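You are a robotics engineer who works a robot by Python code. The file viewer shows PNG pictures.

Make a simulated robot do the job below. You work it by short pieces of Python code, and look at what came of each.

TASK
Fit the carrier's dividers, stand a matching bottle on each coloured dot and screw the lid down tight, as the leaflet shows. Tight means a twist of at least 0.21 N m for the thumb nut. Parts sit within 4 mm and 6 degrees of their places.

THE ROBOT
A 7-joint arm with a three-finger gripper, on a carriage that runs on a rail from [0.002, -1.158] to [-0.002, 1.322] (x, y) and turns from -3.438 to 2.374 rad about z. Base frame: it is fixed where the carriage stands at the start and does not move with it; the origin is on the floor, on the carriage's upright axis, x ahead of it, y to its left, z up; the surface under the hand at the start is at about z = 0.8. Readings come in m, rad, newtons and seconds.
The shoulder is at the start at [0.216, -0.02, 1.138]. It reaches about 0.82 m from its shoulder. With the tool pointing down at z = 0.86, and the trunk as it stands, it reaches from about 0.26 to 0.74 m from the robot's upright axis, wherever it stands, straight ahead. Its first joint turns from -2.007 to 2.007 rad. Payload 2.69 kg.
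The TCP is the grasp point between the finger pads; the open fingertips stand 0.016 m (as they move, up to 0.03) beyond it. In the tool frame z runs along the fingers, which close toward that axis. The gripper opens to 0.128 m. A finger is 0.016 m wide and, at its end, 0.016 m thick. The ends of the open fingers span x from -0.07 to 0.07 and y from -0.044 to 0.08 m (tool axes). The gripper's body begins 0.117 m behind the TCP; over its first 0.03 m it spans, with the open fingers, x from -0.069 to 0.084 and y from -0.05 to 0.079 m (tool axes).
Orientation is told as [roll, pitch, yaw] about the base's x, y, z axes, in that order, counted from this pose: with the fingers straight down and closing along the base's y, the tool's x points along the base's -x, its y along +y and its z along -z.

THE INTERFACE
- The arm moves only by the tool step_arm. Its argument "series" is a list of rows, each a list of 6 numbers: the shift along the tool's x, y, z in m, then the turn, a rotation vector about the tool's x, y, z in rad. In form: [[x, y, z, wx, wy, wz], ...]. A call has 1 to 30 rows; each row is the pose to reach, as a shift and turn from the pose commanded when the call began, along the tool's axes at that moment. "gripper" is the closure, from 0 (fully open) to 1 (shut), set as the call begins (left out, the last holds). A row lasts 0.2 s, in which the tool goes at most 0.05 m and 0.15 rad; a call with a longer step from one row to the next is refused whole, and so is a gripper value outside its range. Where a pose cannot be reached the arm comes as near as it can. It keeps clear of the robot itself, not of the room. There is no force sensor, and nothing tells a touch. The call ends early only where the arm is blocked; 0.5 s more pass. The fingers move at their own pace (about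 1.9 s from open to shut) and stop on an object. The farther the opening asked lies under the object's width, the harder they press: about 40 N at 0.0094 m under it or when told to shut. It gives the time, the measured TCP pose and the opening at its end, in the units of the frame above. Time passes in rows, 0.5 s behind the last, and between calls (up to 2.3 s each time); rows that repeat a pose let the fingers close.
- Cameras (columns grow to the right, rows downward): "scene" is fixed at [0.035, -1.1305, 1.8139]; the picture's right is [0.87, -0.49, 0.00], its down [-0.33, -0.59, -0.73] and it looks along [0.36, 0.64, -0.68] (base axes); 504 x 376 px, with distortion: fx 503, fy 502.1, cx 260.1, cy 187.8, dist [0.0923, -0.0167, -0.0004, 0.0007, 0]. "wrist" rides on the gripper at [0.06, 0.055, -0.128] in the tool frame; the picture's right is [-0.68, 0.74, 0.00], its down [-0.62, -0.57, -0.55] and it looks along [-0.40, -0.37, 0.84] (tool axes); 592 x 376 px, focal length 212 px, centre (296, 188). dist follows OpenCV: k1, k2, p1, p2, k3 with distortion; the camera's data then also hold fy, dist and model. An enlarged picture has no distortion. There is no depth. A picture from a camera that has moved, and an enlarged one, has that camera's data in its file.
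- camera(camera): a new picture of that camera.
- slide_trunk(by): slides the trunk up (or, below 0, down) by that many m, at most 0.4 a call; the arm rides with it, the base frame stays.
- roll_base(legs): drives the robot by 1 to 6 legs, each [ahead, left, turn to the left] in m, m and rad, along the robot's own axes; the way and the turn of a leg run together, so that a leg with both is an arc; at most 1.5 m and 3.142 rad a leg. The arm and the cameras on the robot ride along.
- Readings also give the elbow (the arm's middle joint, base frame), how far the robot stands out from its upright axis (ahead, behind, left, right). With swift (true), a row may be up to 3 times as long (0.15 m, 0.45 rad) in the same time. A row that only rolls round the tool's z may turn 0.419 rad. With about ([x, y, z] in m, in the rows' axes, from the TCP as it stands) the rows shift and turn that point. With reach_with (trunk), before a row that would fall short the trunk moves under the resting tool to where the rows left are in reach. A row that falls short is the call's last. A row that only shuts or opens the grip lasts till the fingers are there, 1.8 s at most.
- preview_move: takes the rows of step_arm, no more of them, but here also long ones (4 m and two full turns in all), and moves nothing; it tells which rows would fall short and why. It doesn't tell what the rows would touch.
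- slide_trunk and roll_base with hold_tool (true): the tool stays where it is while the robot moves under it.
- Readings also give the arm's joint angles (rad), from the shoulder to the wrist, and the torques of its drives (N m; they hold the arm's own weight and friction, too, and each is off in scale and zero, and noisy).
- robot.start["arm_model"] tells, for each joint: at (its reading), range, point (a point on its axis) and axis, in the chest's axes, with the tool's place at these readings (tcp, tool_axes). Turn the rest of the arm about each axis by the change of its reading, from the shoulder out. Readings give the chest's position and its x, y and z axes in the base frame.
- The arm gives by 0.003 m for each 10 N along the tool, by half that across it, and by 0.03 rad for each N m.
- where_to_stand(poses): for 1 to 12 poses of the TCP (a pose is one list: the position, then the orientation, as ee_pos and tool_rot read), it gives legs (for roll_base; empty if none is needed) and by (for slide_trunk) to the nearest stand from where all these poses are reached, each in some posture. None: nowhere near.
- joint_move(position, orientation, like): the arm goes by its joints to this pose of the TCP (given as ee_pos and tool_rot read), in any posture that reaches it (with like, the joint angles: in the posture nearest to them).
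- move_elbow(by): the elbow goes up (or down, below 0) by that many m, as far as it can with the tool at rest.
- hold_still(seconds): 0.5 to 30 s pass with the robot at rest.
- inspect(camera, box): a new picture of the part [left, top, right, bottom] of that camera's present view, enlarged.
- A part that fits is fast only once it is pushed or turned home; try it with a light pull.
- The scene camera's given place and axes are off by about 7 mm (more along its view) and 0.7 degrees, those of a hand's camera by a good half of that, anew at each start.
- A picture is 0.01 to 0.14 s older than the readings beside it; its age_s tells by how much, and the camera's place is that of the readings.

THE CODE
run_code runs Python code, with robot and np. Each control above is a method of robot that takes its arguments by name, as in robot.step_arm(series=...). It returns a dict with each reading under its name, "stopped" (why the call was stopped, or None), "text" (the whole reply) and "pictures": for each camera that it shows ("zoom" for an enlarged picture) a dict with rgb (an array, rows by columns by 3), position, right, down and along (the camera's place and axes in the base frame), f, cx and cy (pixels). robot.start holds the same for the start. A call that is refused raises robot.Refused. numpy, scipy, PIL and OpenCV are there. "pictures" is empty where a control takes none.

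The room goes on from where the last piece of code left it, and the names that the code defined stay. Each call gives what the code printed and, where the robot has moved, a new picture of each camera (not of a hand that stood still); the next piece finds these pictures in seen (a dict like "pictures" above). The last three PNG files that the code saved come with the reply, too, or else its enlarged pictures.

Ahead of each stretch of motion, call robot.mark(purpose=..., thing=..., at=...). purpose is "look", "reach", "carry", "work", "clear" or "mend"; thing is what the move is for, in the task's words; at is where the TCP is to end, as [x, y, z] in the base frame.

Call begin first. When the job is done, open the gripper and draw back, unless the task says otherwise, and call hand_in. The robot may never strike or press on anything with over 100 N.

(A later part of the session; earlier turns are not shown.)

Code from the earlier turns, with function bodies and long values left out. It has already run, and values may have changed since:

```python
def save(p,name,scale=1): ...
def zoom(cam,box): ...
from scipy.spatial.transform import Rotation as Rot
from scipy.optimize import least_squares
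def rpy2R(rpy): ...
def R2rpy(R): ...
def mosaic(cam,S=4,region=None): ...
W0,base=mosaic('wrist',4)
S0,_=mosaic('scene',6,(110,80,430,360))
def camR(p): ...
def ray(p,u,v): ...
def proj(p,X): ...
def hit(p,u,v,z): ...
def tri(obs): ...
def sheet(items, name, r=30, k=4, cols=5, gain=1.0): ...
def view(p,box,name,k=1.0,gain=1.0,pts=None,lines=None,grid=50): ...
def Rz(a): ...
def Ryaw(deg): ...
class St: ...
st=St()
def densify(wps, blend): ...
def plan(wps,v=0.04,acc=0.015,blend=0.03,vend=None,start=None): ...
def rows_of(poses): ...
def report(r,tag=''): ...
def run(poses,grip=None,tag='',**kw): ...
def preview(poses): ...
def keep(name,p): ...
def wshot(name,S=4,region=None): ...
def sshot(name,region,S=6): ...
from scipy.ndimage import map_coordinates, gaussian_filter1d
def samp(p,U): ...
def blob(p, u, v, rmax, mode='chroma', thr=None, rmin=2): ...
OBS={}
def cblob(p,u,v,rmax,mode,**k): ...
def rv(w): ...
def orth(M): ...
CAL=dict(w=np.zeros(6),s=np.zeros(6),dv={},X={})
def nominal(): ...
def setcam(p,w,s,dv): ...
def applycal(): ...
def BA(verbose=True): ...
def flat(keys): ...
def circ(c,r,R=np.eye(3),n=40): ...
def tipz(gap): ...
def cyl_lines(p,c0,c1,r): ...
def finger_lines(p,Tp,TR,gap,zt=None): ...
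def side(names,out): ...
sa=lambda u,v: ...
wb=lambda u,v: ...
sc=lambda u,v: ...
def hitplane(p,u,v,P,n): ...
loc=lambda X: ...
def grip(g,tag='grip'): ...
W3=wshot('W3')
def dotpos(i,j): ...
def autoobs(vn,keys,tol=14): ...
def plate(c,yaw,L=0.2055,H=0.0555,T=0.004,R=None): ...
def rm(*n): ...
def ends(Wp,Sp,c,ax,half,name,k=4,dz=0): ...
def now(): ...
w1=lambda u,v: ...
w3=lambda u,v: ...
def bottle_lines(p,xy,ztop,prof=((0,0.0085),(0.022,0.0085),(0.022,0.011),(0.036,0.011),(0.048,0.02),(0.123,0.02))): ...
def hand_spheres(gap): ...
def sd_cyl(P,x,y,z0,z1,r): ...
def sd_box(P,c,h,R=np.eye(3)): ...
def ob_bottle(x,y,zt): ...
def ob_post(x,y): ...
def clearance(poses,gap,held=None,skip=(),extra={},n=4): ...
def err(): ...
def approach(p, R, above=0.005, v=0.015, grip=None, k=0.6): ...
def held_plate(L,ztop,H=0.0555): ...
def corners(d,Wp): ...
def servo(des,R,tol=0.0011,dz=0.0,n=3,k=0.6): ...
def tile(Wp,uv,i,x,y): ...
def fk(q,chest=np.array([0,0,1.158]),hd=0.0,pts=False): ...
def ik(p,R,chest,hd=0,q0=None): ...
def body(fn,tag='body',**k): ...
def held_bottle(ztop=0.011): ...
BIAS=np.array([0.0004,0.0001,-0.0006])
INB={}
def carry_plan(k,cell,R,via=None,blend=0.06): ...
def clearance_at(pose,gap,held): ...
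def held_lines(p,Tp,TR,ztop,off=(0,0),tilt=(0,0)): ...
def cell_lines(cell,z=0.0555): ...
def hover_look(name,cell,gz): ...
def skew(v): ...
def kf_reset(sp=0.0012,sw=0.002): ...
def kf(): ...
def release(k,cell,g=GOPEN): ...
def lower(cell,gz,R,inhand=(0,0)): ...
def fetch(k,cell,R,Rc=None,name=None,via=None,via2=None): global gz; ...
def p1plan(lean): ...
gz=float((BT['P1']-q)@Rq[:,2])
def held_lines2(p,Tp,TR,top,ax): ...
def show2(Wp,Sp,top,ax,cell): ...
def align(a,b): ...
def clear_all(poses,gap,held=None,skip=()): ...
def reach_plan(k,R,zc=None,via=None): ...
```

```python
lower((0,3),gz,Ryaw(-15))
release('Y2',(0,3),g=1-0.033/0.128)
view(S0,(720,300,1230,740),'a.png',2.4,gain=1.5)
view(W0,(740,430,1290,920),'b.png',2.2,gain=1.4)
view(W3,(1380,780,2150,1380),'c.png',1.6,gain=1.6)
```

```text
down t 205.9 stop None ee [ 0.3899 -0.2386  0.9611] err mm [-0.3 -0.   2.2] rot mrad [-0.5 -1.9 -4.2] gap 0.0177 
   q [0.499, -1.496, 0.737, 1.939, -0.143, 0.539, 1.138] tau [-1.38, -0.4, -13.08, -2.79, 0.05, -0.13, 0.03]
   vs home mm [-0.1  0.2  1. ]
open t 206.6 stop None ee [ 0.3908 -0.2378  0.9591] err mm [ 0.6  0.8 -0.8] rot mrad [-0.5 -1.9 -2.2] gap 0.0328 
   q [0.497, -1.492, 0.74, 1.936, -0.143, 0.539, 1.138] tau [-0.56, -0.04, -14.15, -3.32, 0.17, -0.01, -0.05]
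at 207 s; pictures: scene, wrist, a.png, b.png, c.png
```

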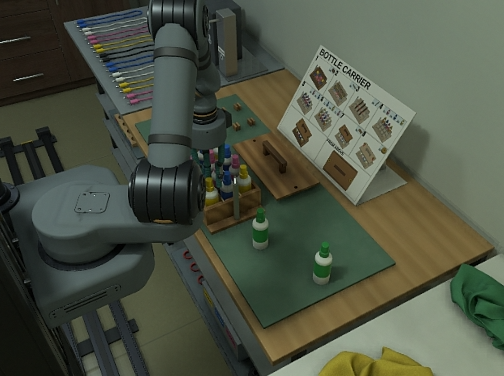

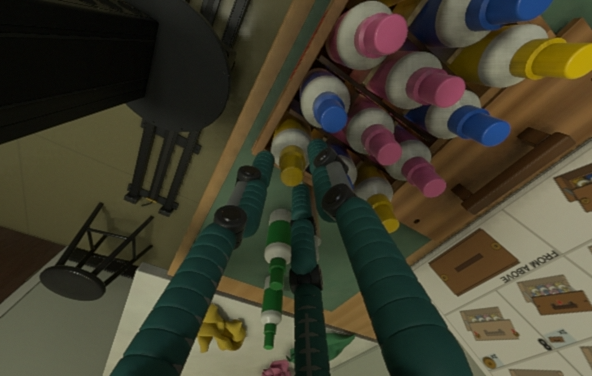

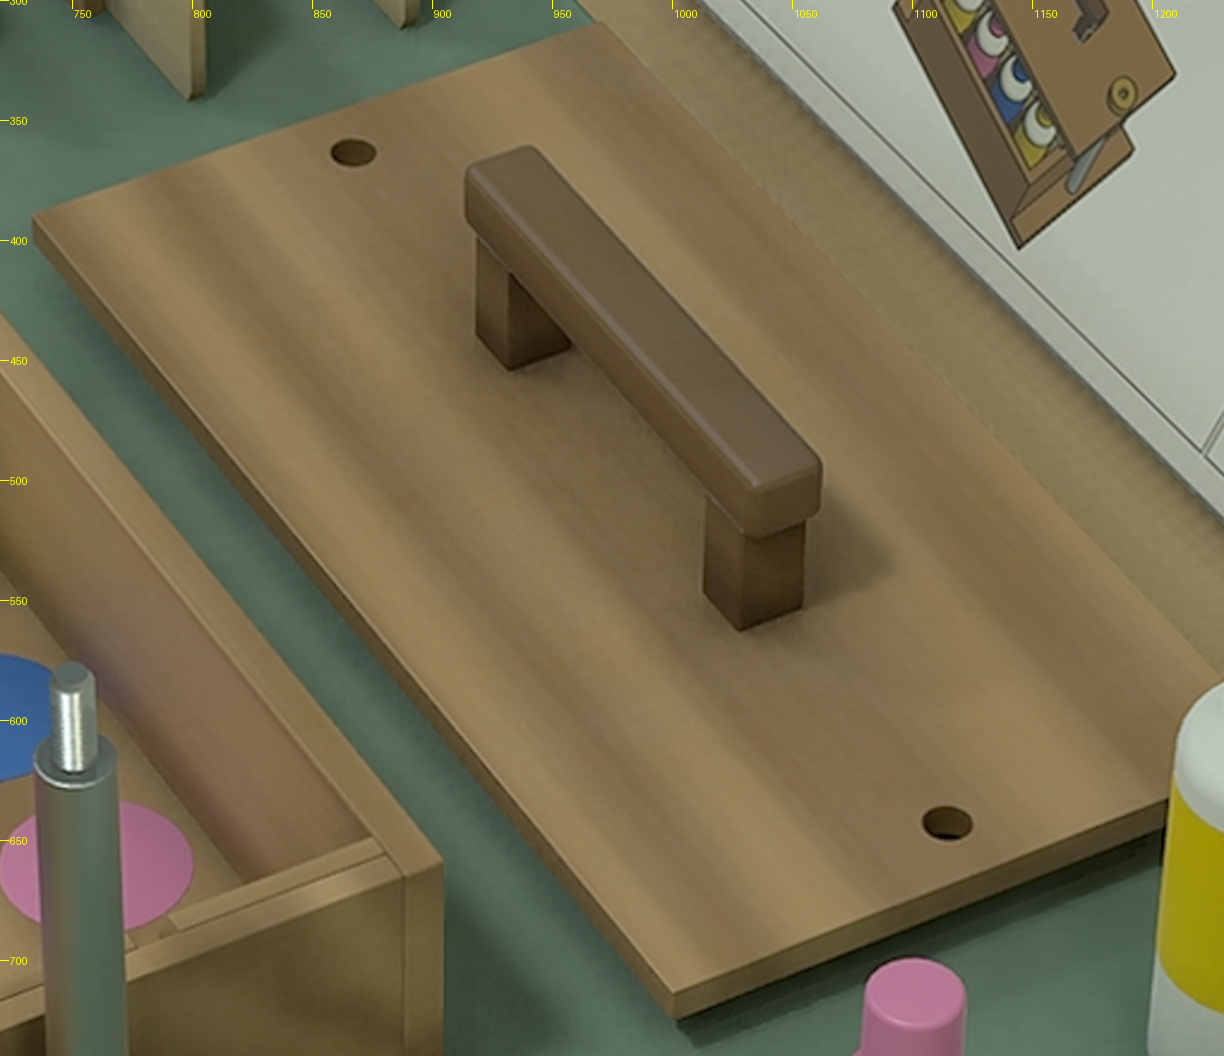

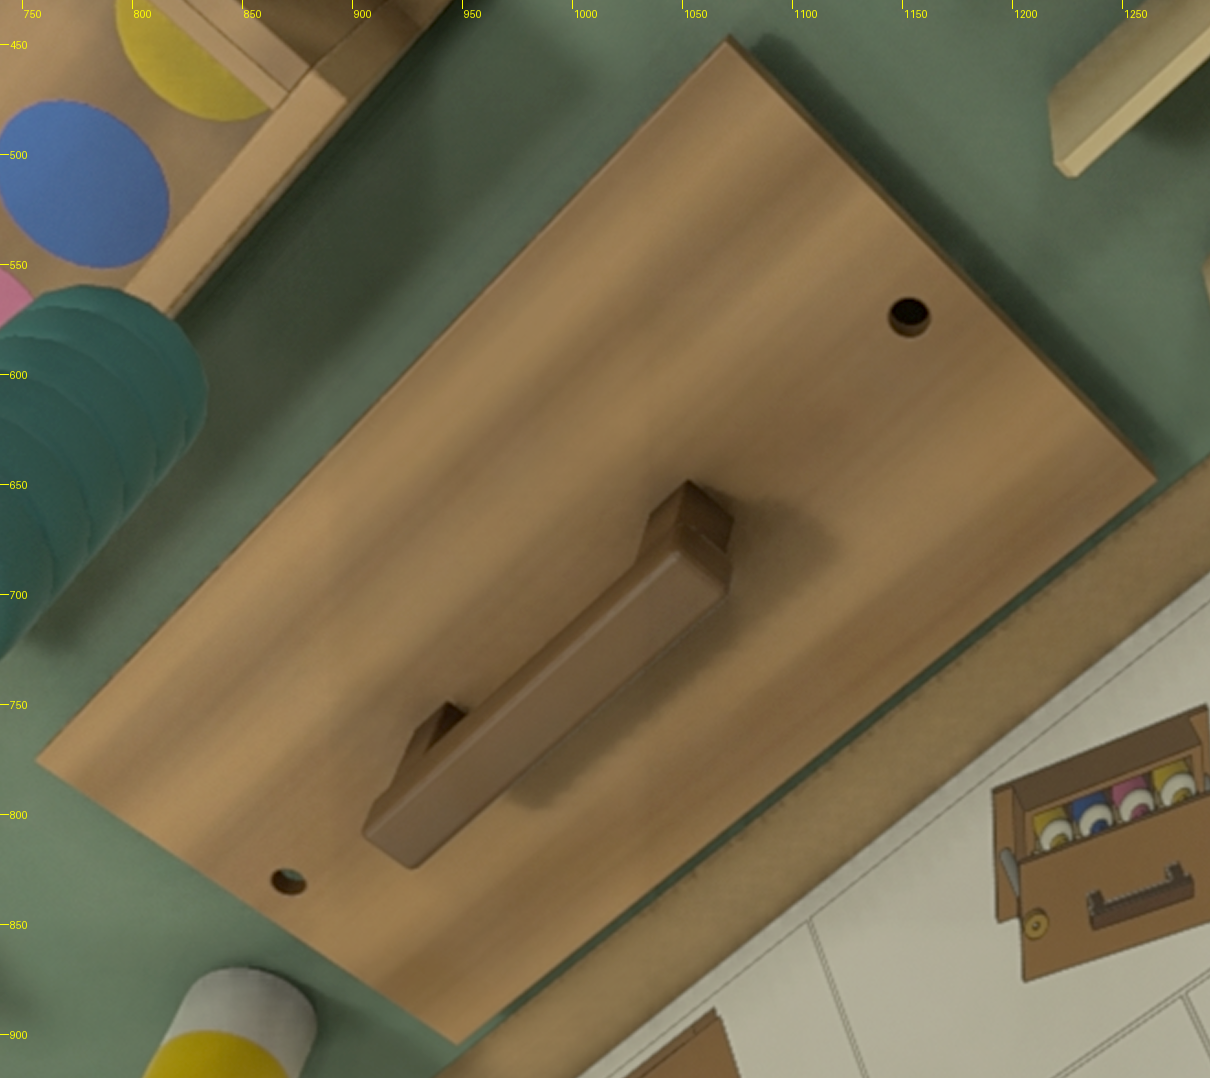

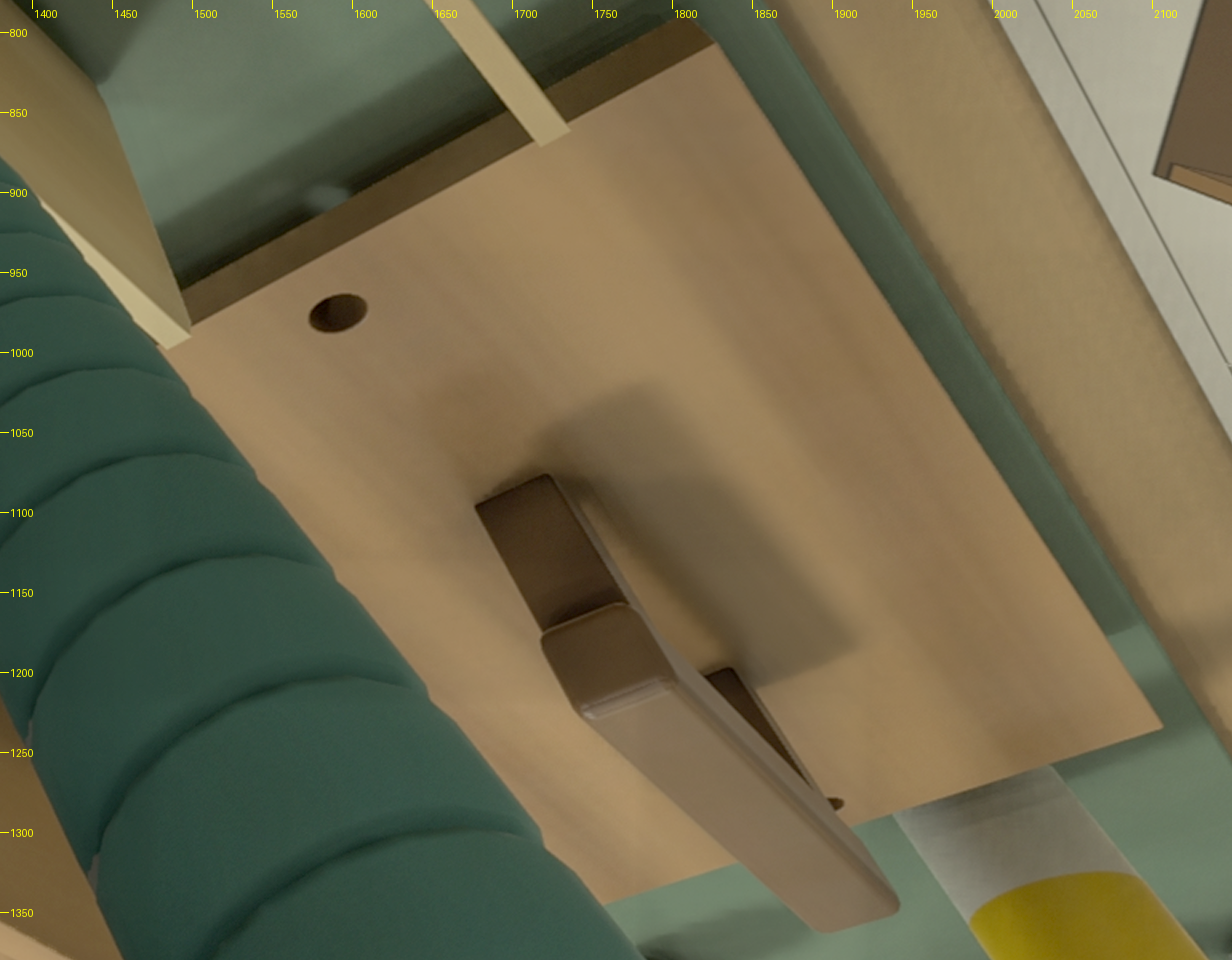

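```python
s_=lambda u,v:(S0,720+u/2.4,300+v/2.4); w_=lambda u,v:(W0,740+u/2.2,430+v/2.2)
HC=[tri([s_(*a),w_(*b)]) for a,b in(((468,166),(680,549)),((534,143),(730,592)),((755,490),(360,835)),((822,462),(413,872)))]
for X,e in HC: print(X,np.round(np.array(e)*1000,1))
print('bar bottom',hitplane(*s_(752,540),HC[2][0],[0,1,0]),'lid bottom',hitplane(*s_(676,1021),CAL['X']['lidB'],[0,1,0]),CAL['X']['lidB'])
print(CAL['X']['hole1'],CAL['X']['hole2'],CAL['X']['stud1'],CAL['X']['stud2'],CAL['X']['nutA'],CAL['X']['nutB'])
Rl=Ryaw(-90)
P=plan([([st.p[0],st.p[1],1.035],st.R),([0.635,-0.143,1.035],Rl)],v=0.048,acc=0.016,blend=0.035)
print(preview(P),clearance(P,0.036),len(P))
```

```text
[ 0.6334 -0.083   0.8723] [0.2 0.2]
[ 0.649  -0.0831  0.8723] [0.5 0.5]
[ 0.6331 -0.2018  0.8723] [0.1 0.1]
[ 0.6492 -0.2012  0.8727] [0.2 0.2]
bar bottom [ 0.6329 -0.2018  0.8592] lid bottom [ 0.57   -0.2809  0.8221] [ 0.5693 -0.2809  0.8299]
[ 0.6402 -0.0197  0.8298] [ 0.6412 -0.2656  0.8298] [ 0.4405 -0.0402  0.9731] [ 0.4414 -0.286   0.9731] [0.3681 0.0264 0.8253] [0.4641 0.0249 0.8253]
every row is in reach [('in03', 9.3, 0), ('in02', 9.5, 0), ('in13', 20.7, 0), ('post2', 21.7, 0), ('in12', 33.3, 0)] 13
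at 207 s; pictures: scene, wrist
```

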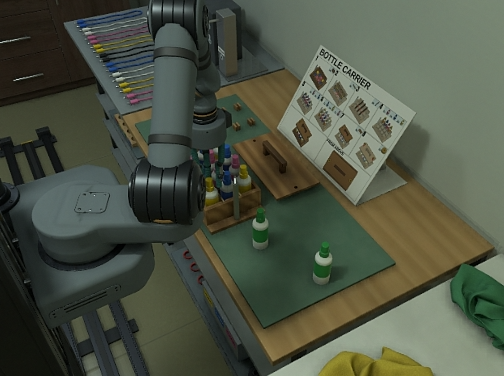

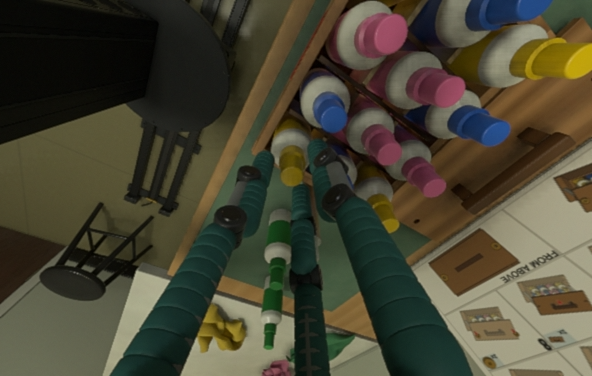

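```python
robot.mark(purpose='reach',thing='lid',at=[0.6356,-0.1424,0.877])
P=plan([([st.p[0],st.p[1],1.035],st.R),([0.6352,-0.1425,1.035],Rl)],v=0.048,acc=0.016,blend=0.035)
run(P[:3],tag='out') if False else None
r=run(P)
r=body(robot.roll_base,legs=[[0,0.35,0]],hold_tool=True); print(r['text'][:200])
assert np.linalg.norm(st.p-[0.635,-0.1425,1.035])<0.02
r=body(robot.slide_trunk,by=-0.085)
W30=wshot('W30',4); S30=sshot('S30',(150,100,330,240)); applycal()
pts=[CAL['X'][k] for k in('hole1','hole2','stud1','stud2','nutA','nutB')]+list(INB.values())
view(W30,(0,0,2368,1504),'a.png',0.6,gain=1.2,pts=pts,grid=200)
view(S30,(0,0,1080,840),'b.png',1.2,gain=1.3,pts=pts,grid=100)
```

```text
t 210.3 stop None ee [ 0.6327 -0.1419  1.0341] err mm [-2.5  0.6 -0.9] rot mrad [ 1.  -4.  -1.2] gap 0.0328 
   q [-0.215, -0.377, 1.108, 0.712, -0.464, 1.569, 1.71] tau [-0.76, -0.45, -18.98, -5.52, 0.1, -0.03, 0.04]
body None t 217.8 ee [ 0.6321 -0.1435  1.0332] base [-0.0009, -0.1174, 0.01] chest [-0.0005, -0.1165, 1.242] q [0.525, -0.63, 0.782, 1.407, -0.3, 1.112, 1.384]
t: 217.8
ee_pos: [0.6315, -0.1433, 1.0328]
tool_rot: [0.004, 0.001, -1.573]
finger_gap: 0.0328
joint angles: [0.525, -0.63, 0.782, 1.407, -0.3, 1.112, 1.384]
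joint torques: [-1.08, 0.14, -16.08, -5.31
body None t 219.4 ee [ 0.6321 -0.1439  0.9486] base [-0.0009, -0.1174, 0.012] chest [-0.0008, -0.1157, 1.157] q [0.529, -0.632, 0.784, 1.407, -0.3, 1.11, 1.386]
at 219 s; pictures: scene, wrist, a.png, b.png
```

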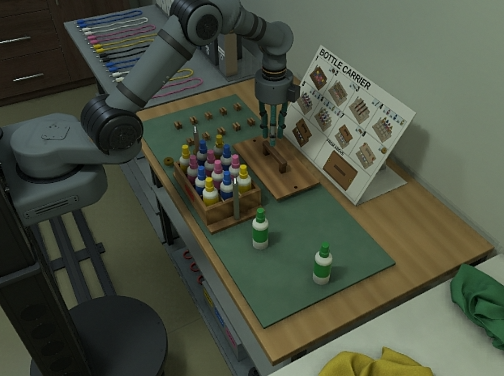

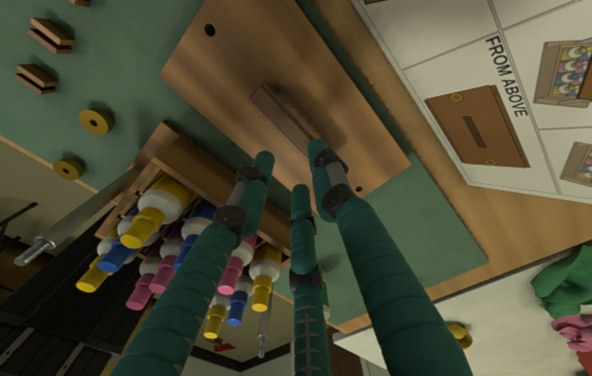

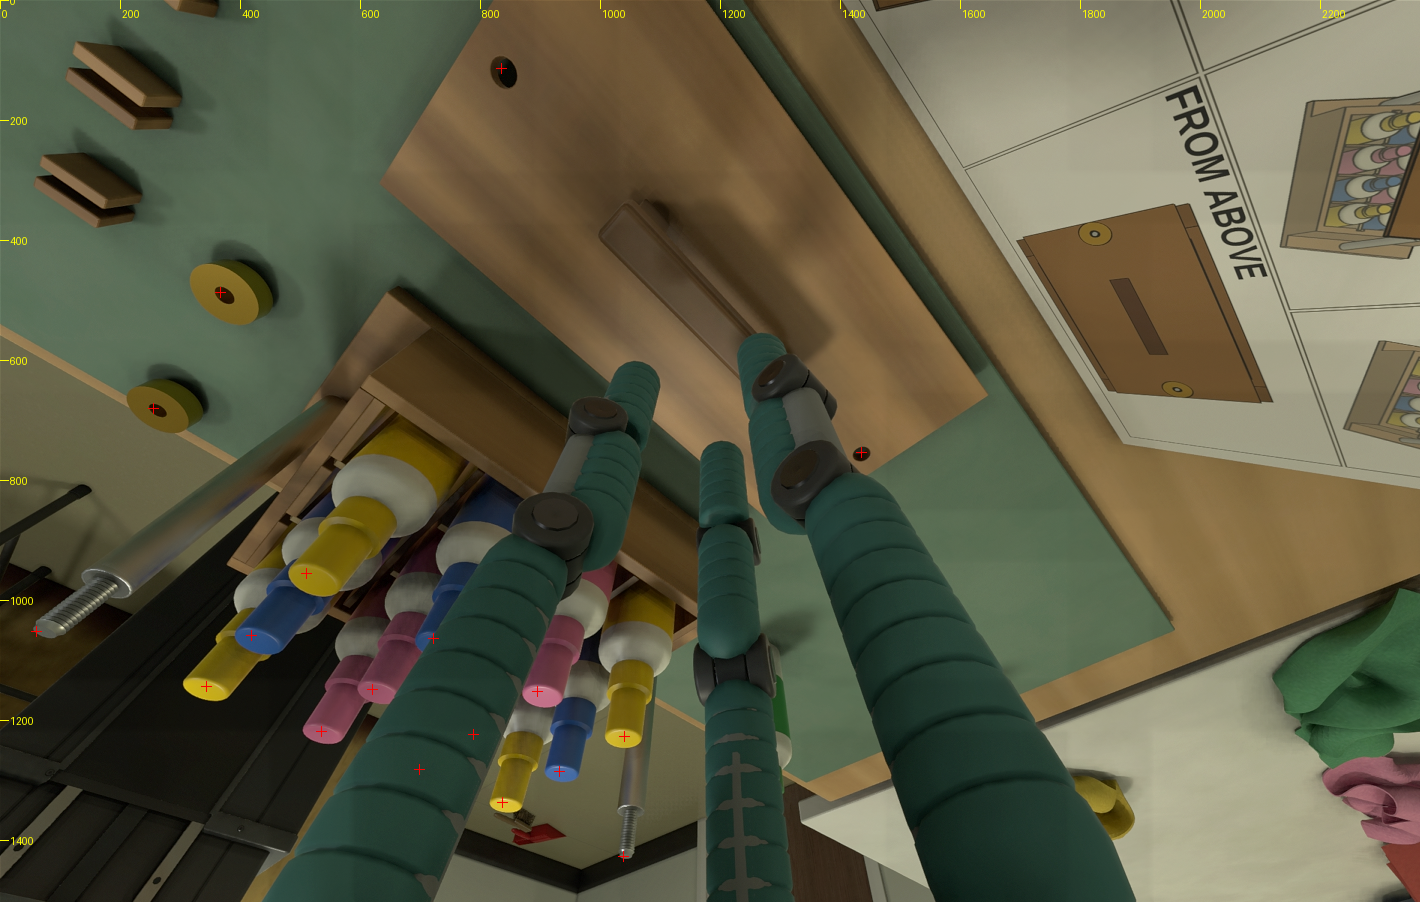

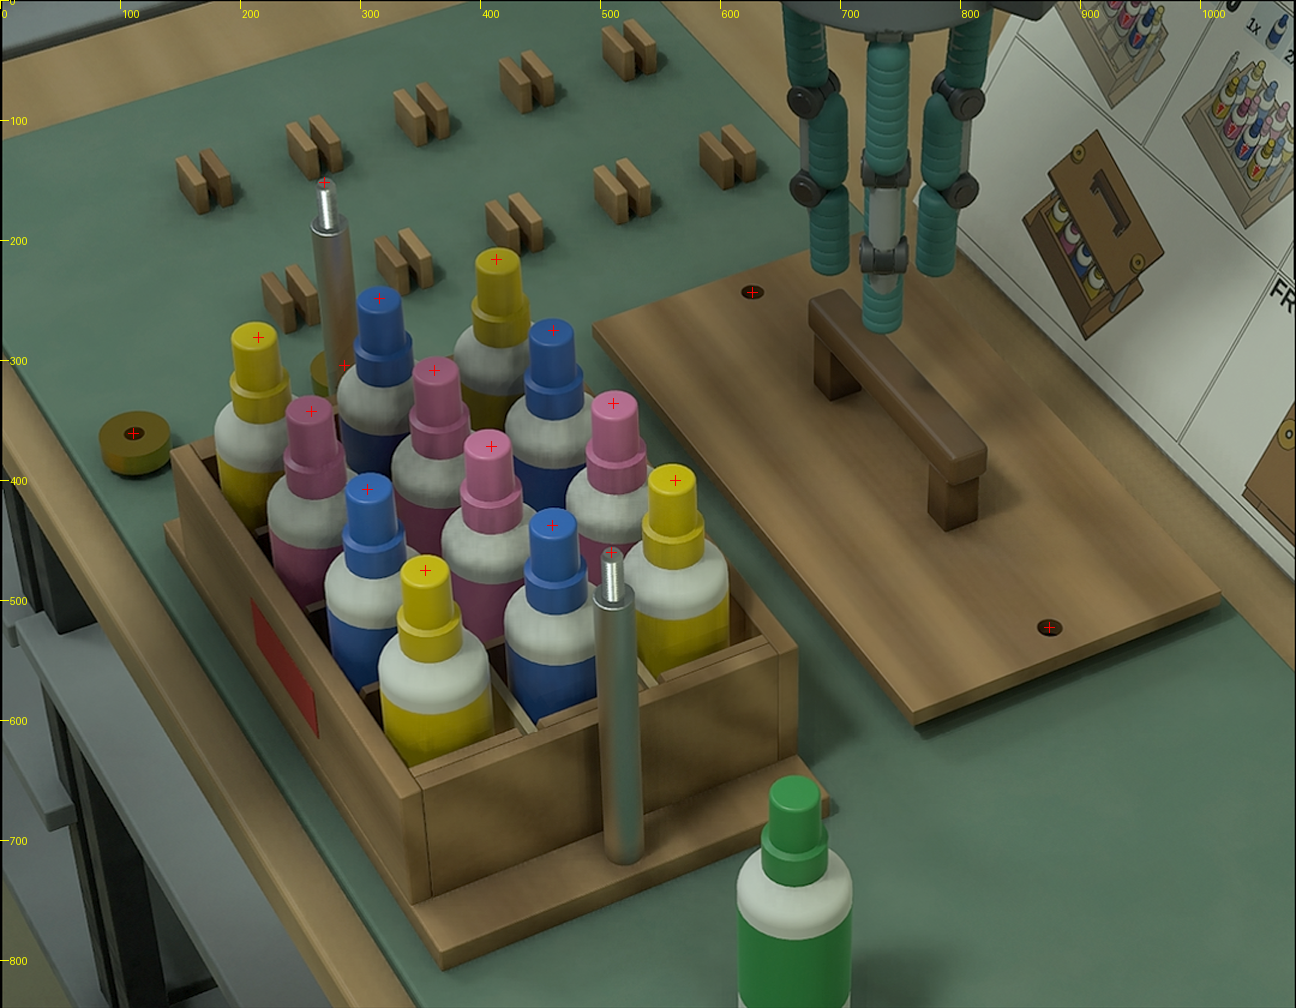

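```python
autoobs('W30',['hole1','hole2','nutA','nutB']); autoobs('S30',['hole1','hole2','nutA']); 
for k in list(OBS):
    if k[0]=='S30': del OBS[k]
BA(False); print({k:np.round(v*1000,1) for k,v in CAL['dv'].items()})
print(CAL['X']['hole1'],CAL['X']['hole2'],CAL['X']['stud1'],CAL['X']['stud2'])
kf_reset(0.0008,0.0015)
hc=(CAL['X']['hole1']+CAL['X']['hole2'])/2; dh=CAL['X']['hole1']-CAL['X']['hole2']; ly=np.arctan2(-dh[0],dh[1]); print(hc,ly)
Rl=Rz(ly)@Ryaw(-90)
g=np.array([hc[0]-0.0053,hc[1],0.877])-BIAS
r=run(plan([([g[0],g[1],0.92],Rl),(g,Rl)],v=0.025,acc=0.01,vend=0.006,blend=0.015),grip=1-0.048/0.128); q,Rq=now(); print((q-g-BIAS)*1000,R2rpy(Rq)); kf()
```

```text
W30 [('hole1', 2.8, 6.2, 0.75, True), ('hole2', -0.2, 1.4, 1.0, True), ('nutA', 6.3, 2.1, 1.0, True), ('nutB', 6.6, 3.7, 1.0, True)]
S30 [('hole1', -0.0, -0.2, 1.0, True), ('hole2', -0.3, 0.2, 1.0, True), ('nutA', -0.1, -0.1, 1.0, True)]
cost 47.1 n 158 
w [-1.1107  2.1821  0.4039  3.8202 -1.9633  7.9556] 
 sd [0.3042 0.271  2.7627 0.6558 0.7093 0.7095] 
s [ 9.2334 -0.3555  1.9816 -9.7825  3.4228  7.4432] 
 sd [1.1674 1.0326 2.9843 0.8064 1.0513 0.7461]
{'W0': array([-0. , -0.2, -0.4,  1. ,  0.2, -1.1]), 'W1': array([-0. , -0.6,  0.2, -0.6,  0.4,  0.8]), 'W12': array([-0.2,  0.4, -0. ,  0.2, -0.2,  0.1]), 'W18b': array([ 0.4,  0.5, -0.2,  0.4, -0. ,  0.1]), 'W2': array([-0.1,  0.4,  0.2,  0.8,  0.8,  0.2]), 'W20': array([-0.3, -0.3,  0.2, -0.5, -0.9,  0.3]), 'W3': array([-0.5,  0. ,  0.1, -0.1,  0.1, -0.5]), 'W30': array([ 0.4,  0.5,  0.4,  0.8,  0.3, -0.8]), 'W4': array([ 0.3, -0.7, -0.1, -0.7, -0.1, -0.1]), 'W8': array([ 0.4, -0.2, -0.3,  0.1, -0.6,  0.5]), 'W9': array([-0.2,  0.2, -0. ,  0.2,  0.1,  0.1])}
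[ 0.6401 -0.0197  0.8294] [ 0.641  -0.2656  0.8295] [ 0.4403 -0.0402  0.9728] [ 0.4412 -0.286   0.9728]
[ 0.6405 -0.1426  0.8294] 0.0037757199804234797
 t 221.7 stop None ee [ 0.6339 -0.1425  0.8764] err mm [-0.9  0.2 -1.2] rot mrad [ 1. -4. -6.] gap 0.0477 
   q [0.538, -0.644, 0.939, 1.428, -0.234, 0.899, 1.452] tau [-1.27, 0.35, -16.6, -4.93, 0.03, 0.1, -0.06]
[-1.2848 -0.0477 -1.1331] [ 0.0041  0.0022 -1.5727]
   kf [-0.4  0.  -0.4  0.5 -0.8 -1.3]
at 222 s; pictures: scene, wrist
```

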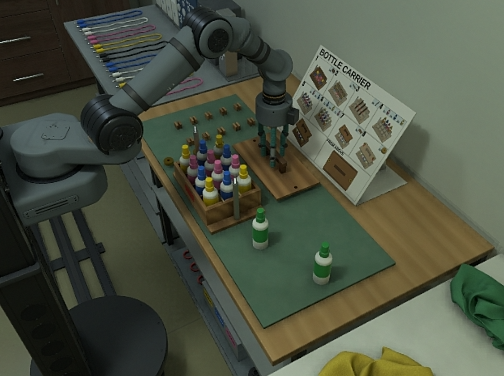

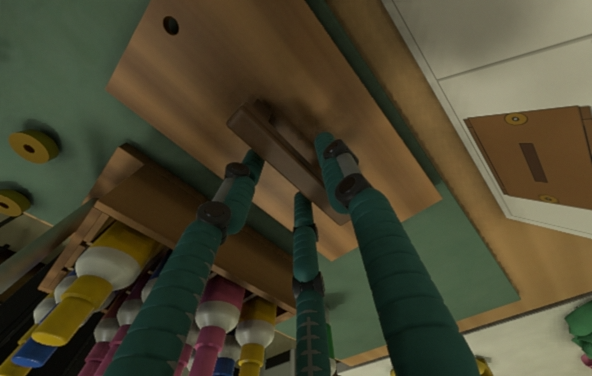

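```python
r=grip(1.0); qg,Rgq=now(); print(qg)
W31=wshot('W31',4,(100,0,460,280)); applycal()
sc_=(CAL['X']['stud1']+CAL['X']['stud2'])/2
robot.mark(purpose='carry',thing='lid',at=[float(sc_[0]-0.006),float(sc_[1]),1.006])
h=np.array([sc_[0]-0.006,sc_[1],qg[2]+0.160])-BIAS
P=plan([([st.p[0],st.p[1],1.055],Rl),([h[0],h[1],1.055],Rl),(h,Rl)],v=0.04,acc=0.01,blend=[0.04,0.015],vend=0.007)
HL=np.array([[x,0.006+y,0.051,0.004] for x in np.linspace(-0.134,0.134,25) for y in np.linspace(-0.068,0.068,15)])
c=clearance(P,0.027,HL,skip=('lid','handle')); pv=preview(P); print(c,pv,len(P)); assert pv.startswith('every') and c[0][1]>6 and r['finger_gap']>0.02
r=run(P); kf()
W32=wshot('W32',4,(100,0,460,280)); S32=sshot('S32',(150,90,330,240)); applycal()
view(W32,(0,0,1440,1120),'a.png',0.9,gain=1.2,grid=100)
view(S32,(0,0,1080,900),'b.png',1.2,gain=1.3,grid=100)
```

```text
grip t 222.9 stop None ee [ 0.6338 -0.1424  0.8765] err mm [-0.7  0.3 -0.7] rot mrad [ 2.5 -2.1  2.3] gap 0.0288 
   q [0.536, -0.644, 0.939, 1.428, -0.234, 0.899, 1.445] tau [-0.43, -0.42, -17.07, -4.41, 0.12, -0.07, -0.1]
[ 0.6333 -0.1434  0.876 ]
[('post1', 8.6, 13), ('post2', 8.6, 13), ('in20', 32.9, 13), ('in21', 32.9, 13), ('in22', 32.9, 13)] every row is in reach 14
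 t 226.2 stop None ee [ 0.4338 -0.1636  1.0364] err mm [-0.6 -0.4 -0.2] rot mrad [ 3. -2.  2.] gap 0.0285 
   q [0.705, -0.901, 0.08, 2.194, -0.267, 1.011, 1.499] tau [-0.84, 0.06, -8.89, -5.54, -0.04, 0.11, -0.07]
   kf [-0.   0.   0.1  0.5 -0.3  0.1]
at 226 s; pictures: scene, wrist, a.png, b.png
```

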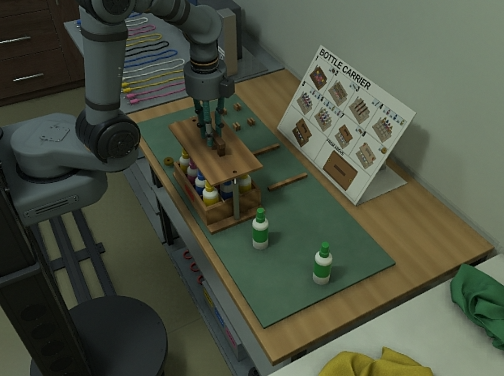

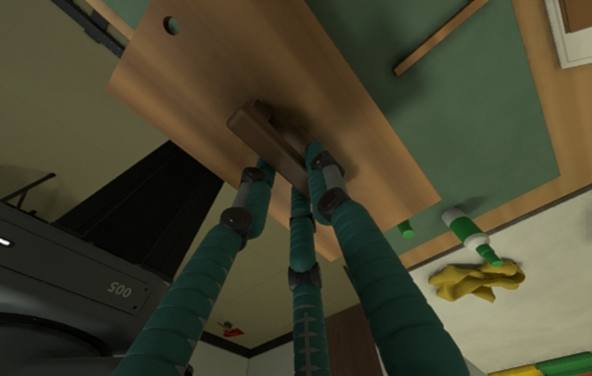

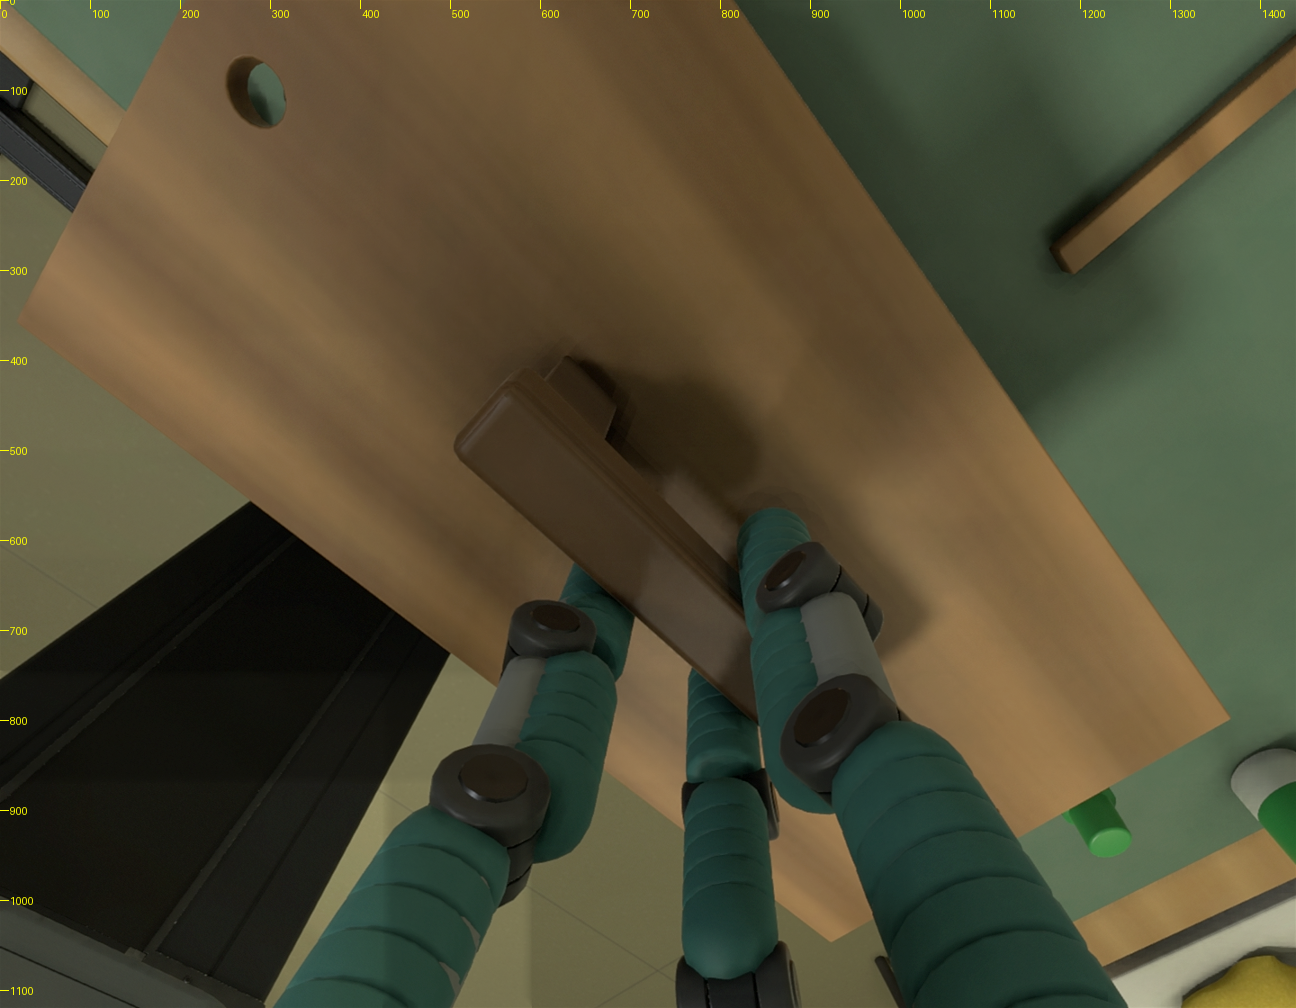

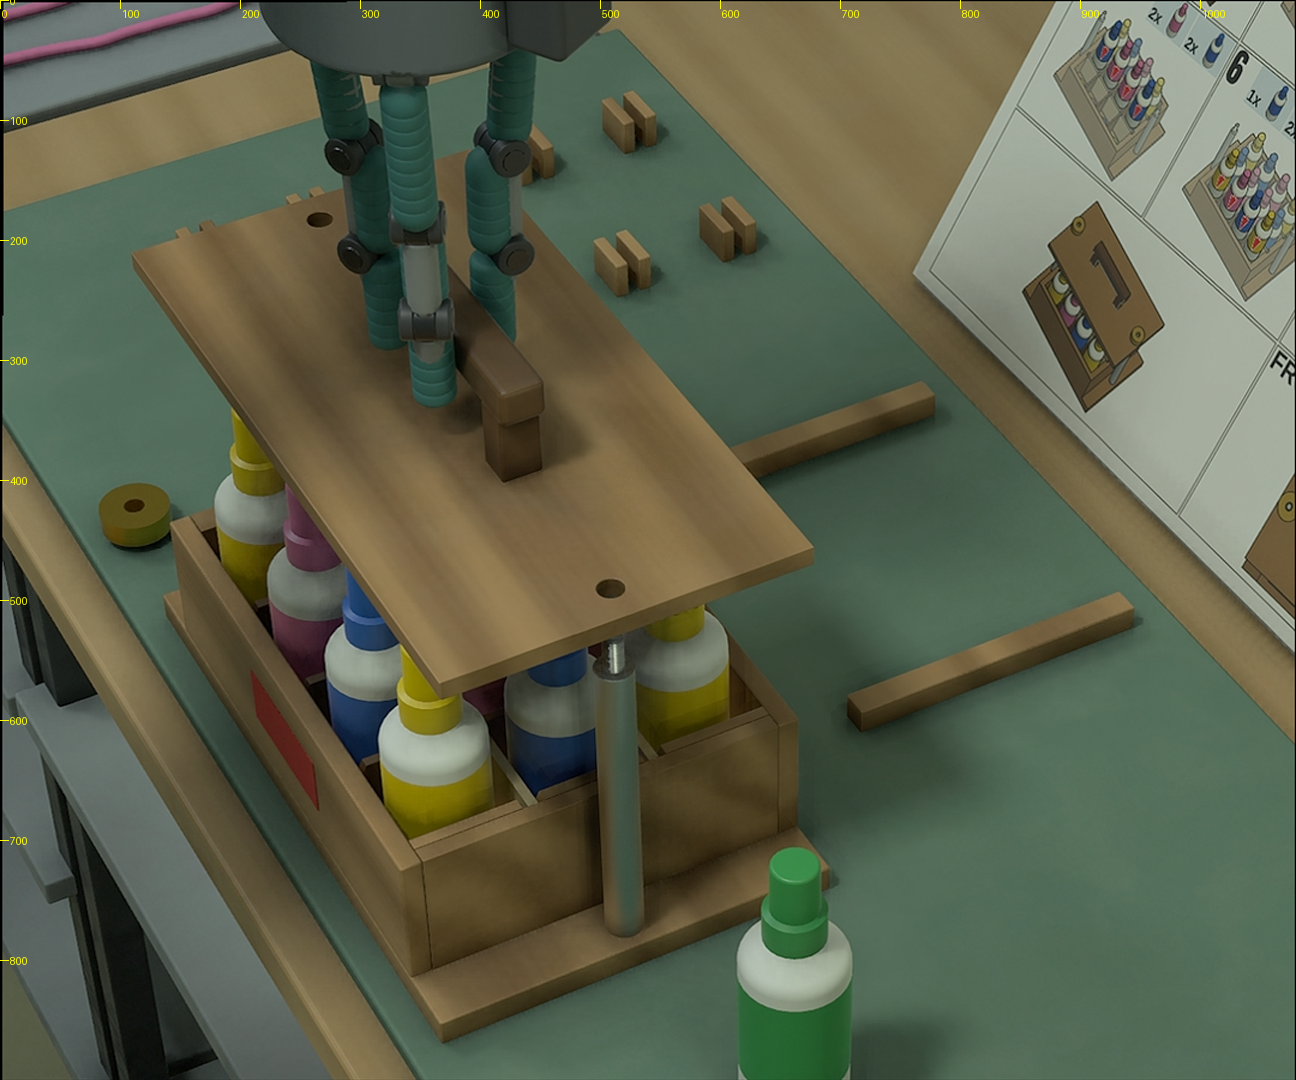

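```python
def edge_pts(p,A,B,n=30,rng=5,t0=0.03,t1=0.97):
    ts=np.linspace(t0,t1,n); U=proj(p,np.outer(1-ts,A)+np.outer(ts,B)); d=U[-1]-U[0]; d/=np.linalg.norm(d); nn=np.array([-d[1],d[0]])
    s=np.arange(-rng,rng+0.01,0.25); out=[]; H,W=p['rgb'].shape[:2]
    for t,u in zip(ts,U):
        if not(10<u[0]<W-10 and 10<u[1]<H-10): continue
        C=samp(p,u+s[:,None,None]*nn+np.arange(-3,4)[None,:,None]*d).mean(1)
        g=np.linalg.norm(gaussian_filter1d(C,3,axis=0,order=1),axis=1); k=np.argmax(g)
        if 2<k<len(s)-3 and g[k]>0.7:
            w=g[k-2:k+3]**4; out.append((t,u+nn*(s[k-2:k+3]@w)/w.sum(),nn))
    return out
LX,LY,LH=0.0718,0.1382,0.12295
LCOR=np.array([[-LX,LY,0],[-LX,-LY,0],[LX,-LY,0],[LX,LY,0]]); LHO=np.array([[0,LH,0],[0,-LH,0]])
def fit_lid(Wp,Sp,x0,holes=(('w',0),('s',0),('s',1)),size=False,show=True):
    x=np.r_[x0,0,0]; pics={'w':Wp,'s':Sp}
    T=lambda x,P:x[:3]+P@rv(x[3:6]).T
    cor=lambda x:LCOR+np.sign(LCOR)*[x[6],x[7],0]
    ho=[]
    for c,i in holes:
        p=pics[c]; X=T(x,LHO)[i]; u,v=proj(p,X); r_=np.linalg.norm(proj(p,circ(X,0.005))-[u,v],axis=1).max()
        a=blob_in(p,X,0.005); ho.append((p,i,np.array(a[:2])))
    for rng in(7,3,2.5):
        ed=[]
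        for p in(Wp,Sp):
            C=T(x,cor(x))
            for i in range(4): ed+=[(p,i,t,u,nn) for t,u,nn in edge_pts(p,C[i],C[(i+1)%4],rng=rng if p is Wp else min(rng,4))]
        def res(x):
            C=T(x,cor(x)); H=T(x,LHO)
            r=[(proj(p,C[i]*(1-t)+C[(i+1)%4]*t)-u)@nn/(1.0 if p is Wp else 0.5) for p,i,t,u,nn in ed]
            for p,i,u in ho: r+=list((proj(p,H[i])-u)/(0.4 if p is Wp else 0.15))
            return np.r_[r,x[6:]/(0.001 if size else 0.00005)]
        o=least_squares(res,x,loss='soft_l1',x_scale=0.001); x=o.x
    H=T(x,LHO); print('lid',x[:3],'rot mrad',np.round(x[3:6]*1000,1),'size',np.round(x[6:]*1000,2),'n',len(ed),'med',np.round(np.median(np.abs(o.fun)),2),'holeres',[np.round(proj(p,H[i])-u,1) for p,i,u in ho])
    return x,H
def blob_in(p,X,r,rng=5):
    # circle (horizontal, radius r) centre by radial edge search about its predicted outline
    X=np.array(X,float)
    for R_ in (rng*1.6,rng*0.6,2):
        U=proj(p,circ(X,r,n=61))[:-1]; c=proj(p,X); s=np.arange(-R_,R_+0.01,0.25); pts=[]
        for u in U:
            nn=(u-c)/np.linalg.norm(u-c); C=samp(p,u+s[:,None]*nn); g=gaussian_filter1d(C.sum(1),3,order=1); k=np.argmax(np.abs(g))
            if 0<k<len(s)-1: pts.append(hit(p,*(u+s[k]*nn),X[2])[:2])
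        pts=np.array(pts)
        o=least_squares(lambda z:np.r_[(np.linalg.norm(pts-z[:2],axis=1)-z[2])/0.0001,(z[2]-r)/0.0001],[X[0],X[1],r],loss='cauchy',x_scale=0.001); X[:2]=o.x[:2]
    return (*proj(p,X),o.x[2])
x31,H31=fit_lid(W30,S30,np.r_[hc,0,0,ly],holes=(('w',0),('w',1),('s',0),('s',1)),size=True)
dR=W32['TR']@Rgq.T; c0=W32['Tp']+dR@(x31[:3]-qg)
x32,H32=fit_lid(W32,S32,np.r_[c0,Rot.from_matrix(dR@rv(x31[3:6])).as_rotvec()],size=True)
ST=np.array([CAL['X']['stud1'],CAL['X']['stud2']]); print((H32-ST)*1000); print('pred',c0, W32['Tp'])
print('scene-only at fitted heights',[(hit(S32,*blob_in(S32,H32[i],0.005)[:2],H32[i][2])-ST[i])*1000 for i in(0,1)])
```

```text
lid [ 0.6406 -0.1427  0.8295] rot mrad [0.5 0.2 3.2] size [ 0.13 -0.3 ] n 197 med 0.24 holeres [array([ 0.3, -0.4]), array([0.1, 0. ]), array([ 0.1, -0. ]), array([-0.2,  0. ])]
lid [ 0.4403 -0.1629  0.9897] rot mrad [0.1 4.6 6. ] size [ 0.11 -0.05] n 185 med 0.34 holeres [array([5.5, 8.7]), array([-0.3, -0.2]), array([-0.5, -0.3])]
[[-0.7181  0.1893 16.8961]
 [-0.0978  0.1517 16.9322]]
pred [ 0.442  -0.162   0.9903] [ 0.4347 -0.1628  1.0368]
scene-only at fitted heights [array([-0.6086, -0.0084, 16.8961]), array([ 0.0304, -0.1059, 16.9322])]
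at 226 s; pictures: none, as the robot has not moved
```

```python
LID_T=(W32['TR'].T@(x32[:3]-W32['Tp']),W32['TR'].T@rv(x32[3:6]))
def lid_now(name):
    Wp=wshot(name,4,(100,0,460,280)); Sp=sshot(name+'s',(160,110,280,215)); applycal()
    x0=np.r_[Wp['Tp']+Wp['TR']@LID_T[0],Rot.from_matrix(Wp['TR']@LID_T[1]).as_rotvec()]
    x,H=fit_lid(Wp,Sp,x0,holes=(('s',0),('s',1)),size=True); print('holes-studs mm\n',np.round((H-ST)*1000,1)); return x,H,Wp,Sp
Rl2=rv([0,-0.002,-0.0015])@st.R
p=st.p+[0.0003,0,-0.0065]
r=run(plan([(p,Rl2)],v=0.003,acc=0.002))
x,H,Wp,Sp=lid_now('L1')
if np.abs((H-ST)[:,:2]).max()<0.0011:
    r=run(plan([(st.p+[0,0,-0.0075],st.R)],v=0.003,acc=0.002)); x,H,Wp,Sp=lid_now('L2')
view(Wp,(150,0,450,250),'t1.png',2.5,gain=1.3,grid=0); view(Sp,(0,0,720,630),'t2.png',1.1,gain=1.3,grid=0); side(['t1.png','t2.png'],'a.png'); rm('t1.png','t2.png')
```

```text
t 227.0 stop None ee [ 0.4354 -0.1629  1.0289] err mm [ 0.8  0.3 -1.3] rot mrad [ 2.5 -0.6  3.4] gap 0.0285 
   q [0.707, -0.899, 0.094, 2.21, -0.257, 0.974, 1.508] tau [-0.67, 0.03, -9.13, -5.27, 0.1, -0.01, -0.04]
lid [ 0.4406 -0.1632  0.9827] rot mrad [ 2.9 -0.1  7.4] size [-0.12 -0.7 ] n 190 med 0.49 holeres [array([-0.5, -0.6]), array([-0.4,  0.8])]
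holes-studs mm
 [[-0.7 -0.1 10.3]
 [ 0.3 -0.1  9.6]]
 t 228.2 stop None ee [ 0.4332 -0.1638  1.0231] err mm [-1.4 -0.6  0.4] rot mrad [ 2.5 -2.6  2.4] gap 0.0285 
   q [0.707, -0.902, 0.103, 2.231, -0.246, 0.935, 1.524] tau [-0.89, -0.35, -9.02, -5.18, -0.09, 0.12, -0.03]
lid [ 0.4398 -0.1633  0.9766] rot mrad [ 3.1 -3.8  6.1] size [-0.14 -0.87] n 193 med 0.57 holeres [array([ 0.1, -0.5]), array([-0. ,  0.9])]
holes-studs mm
 [[-1.3 -0.2  4.2]
 [-0.7 -0.3  3.5]]
at 228 s; pictures: scene, wrist, a.png
```

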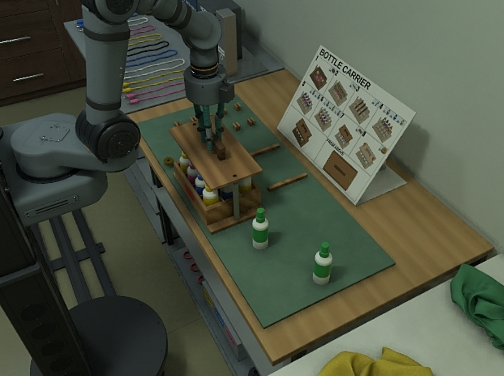

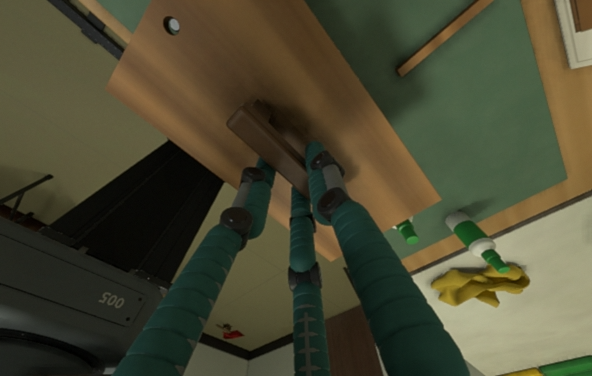

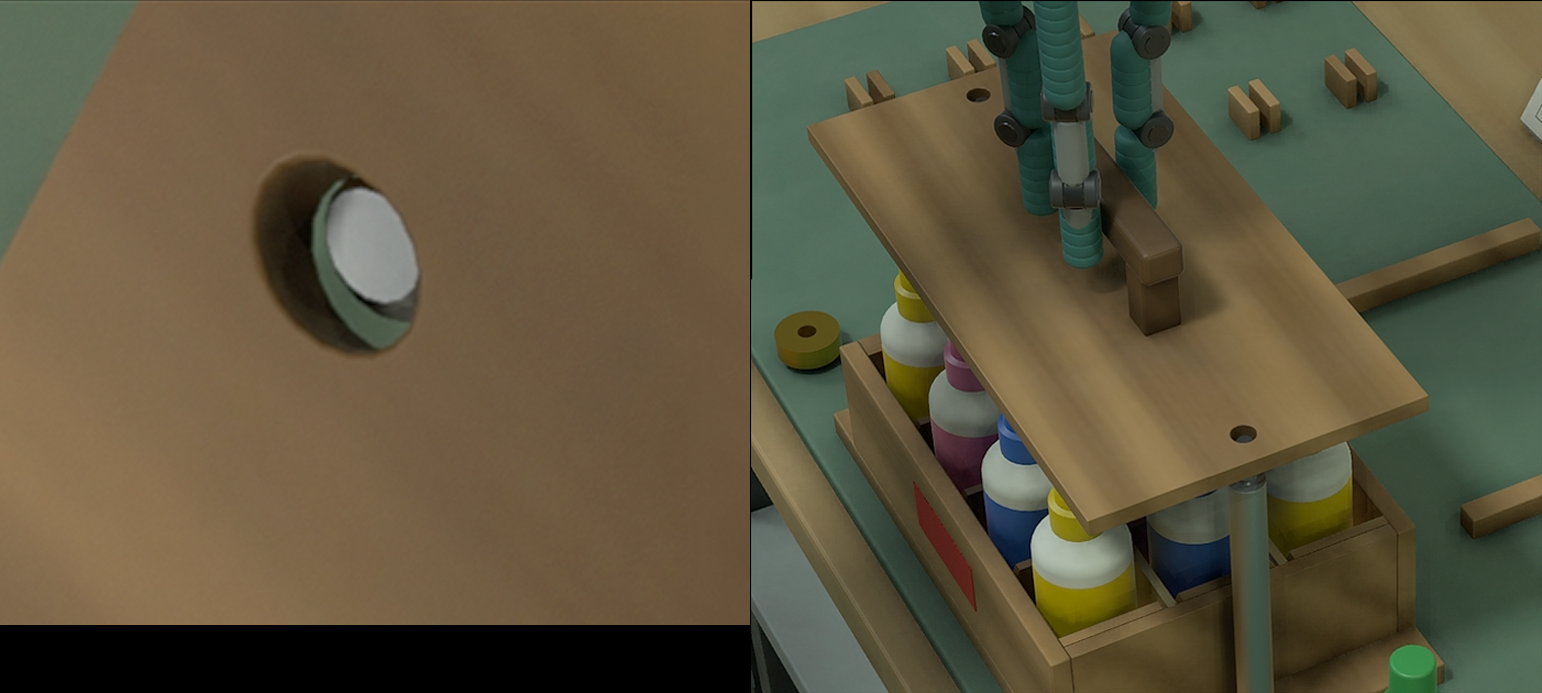

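```python
r=run(plan([(st.p+[0.0005,0,-0.019],rv([-0.002,0.001,-0.001])@st.R)],v=0.005,acc=0.003,vend=0.002))
x,H,Wp,Sp=lid_now('L3')
view(Wp,(100,0,450,250),'t1.png',2.2,gain=1.3,grid=0); view(Sp,(0,0,720,630),'t2.png',1.1,gain=1.3,grid=0); side(['t1.png','t2.png'],'a.png'); rm('t1.png','t2.png')
view(W30,(280,400,500,580),'t1.png',3,gain=1.5,grid=0); view(S30,(60,320,170,410),'t2.png',6,gain=1.8,grid=0); side(['t1.png','t2.png'],'b.png'); rm('t1.png','t2.png')
```

```text
t 229.6 stop None ee [ 0.4343 -0.1638  1.0069] err mm [-0.8 -0.6  3.2] rot mrad [ 1.6 -7.7  2.4] gap 0.0285 
   q [0.707, -0.902, 0.143, 2.264, -0.222, 0.845, 1.55] tau [-1.23, -0.6, -6.63, -3.1, 0.23, 0.02, 0.03]
lid [ 0.4408 -0.1636  0.9606] rot mrad [ 0.6 -5.9  4.9] size [-0.09 -0.68] n 194 med 0.5 holeres [array([-1.2, -0.2]), array([-0.3,  0.7])]
holes-studs mm
 [[ -0.2  -0.4 -12.1]
 [  0.2  -0.5 -12.2]]
at 230 s; pictures: scene, wrist, a.png, b.png
```

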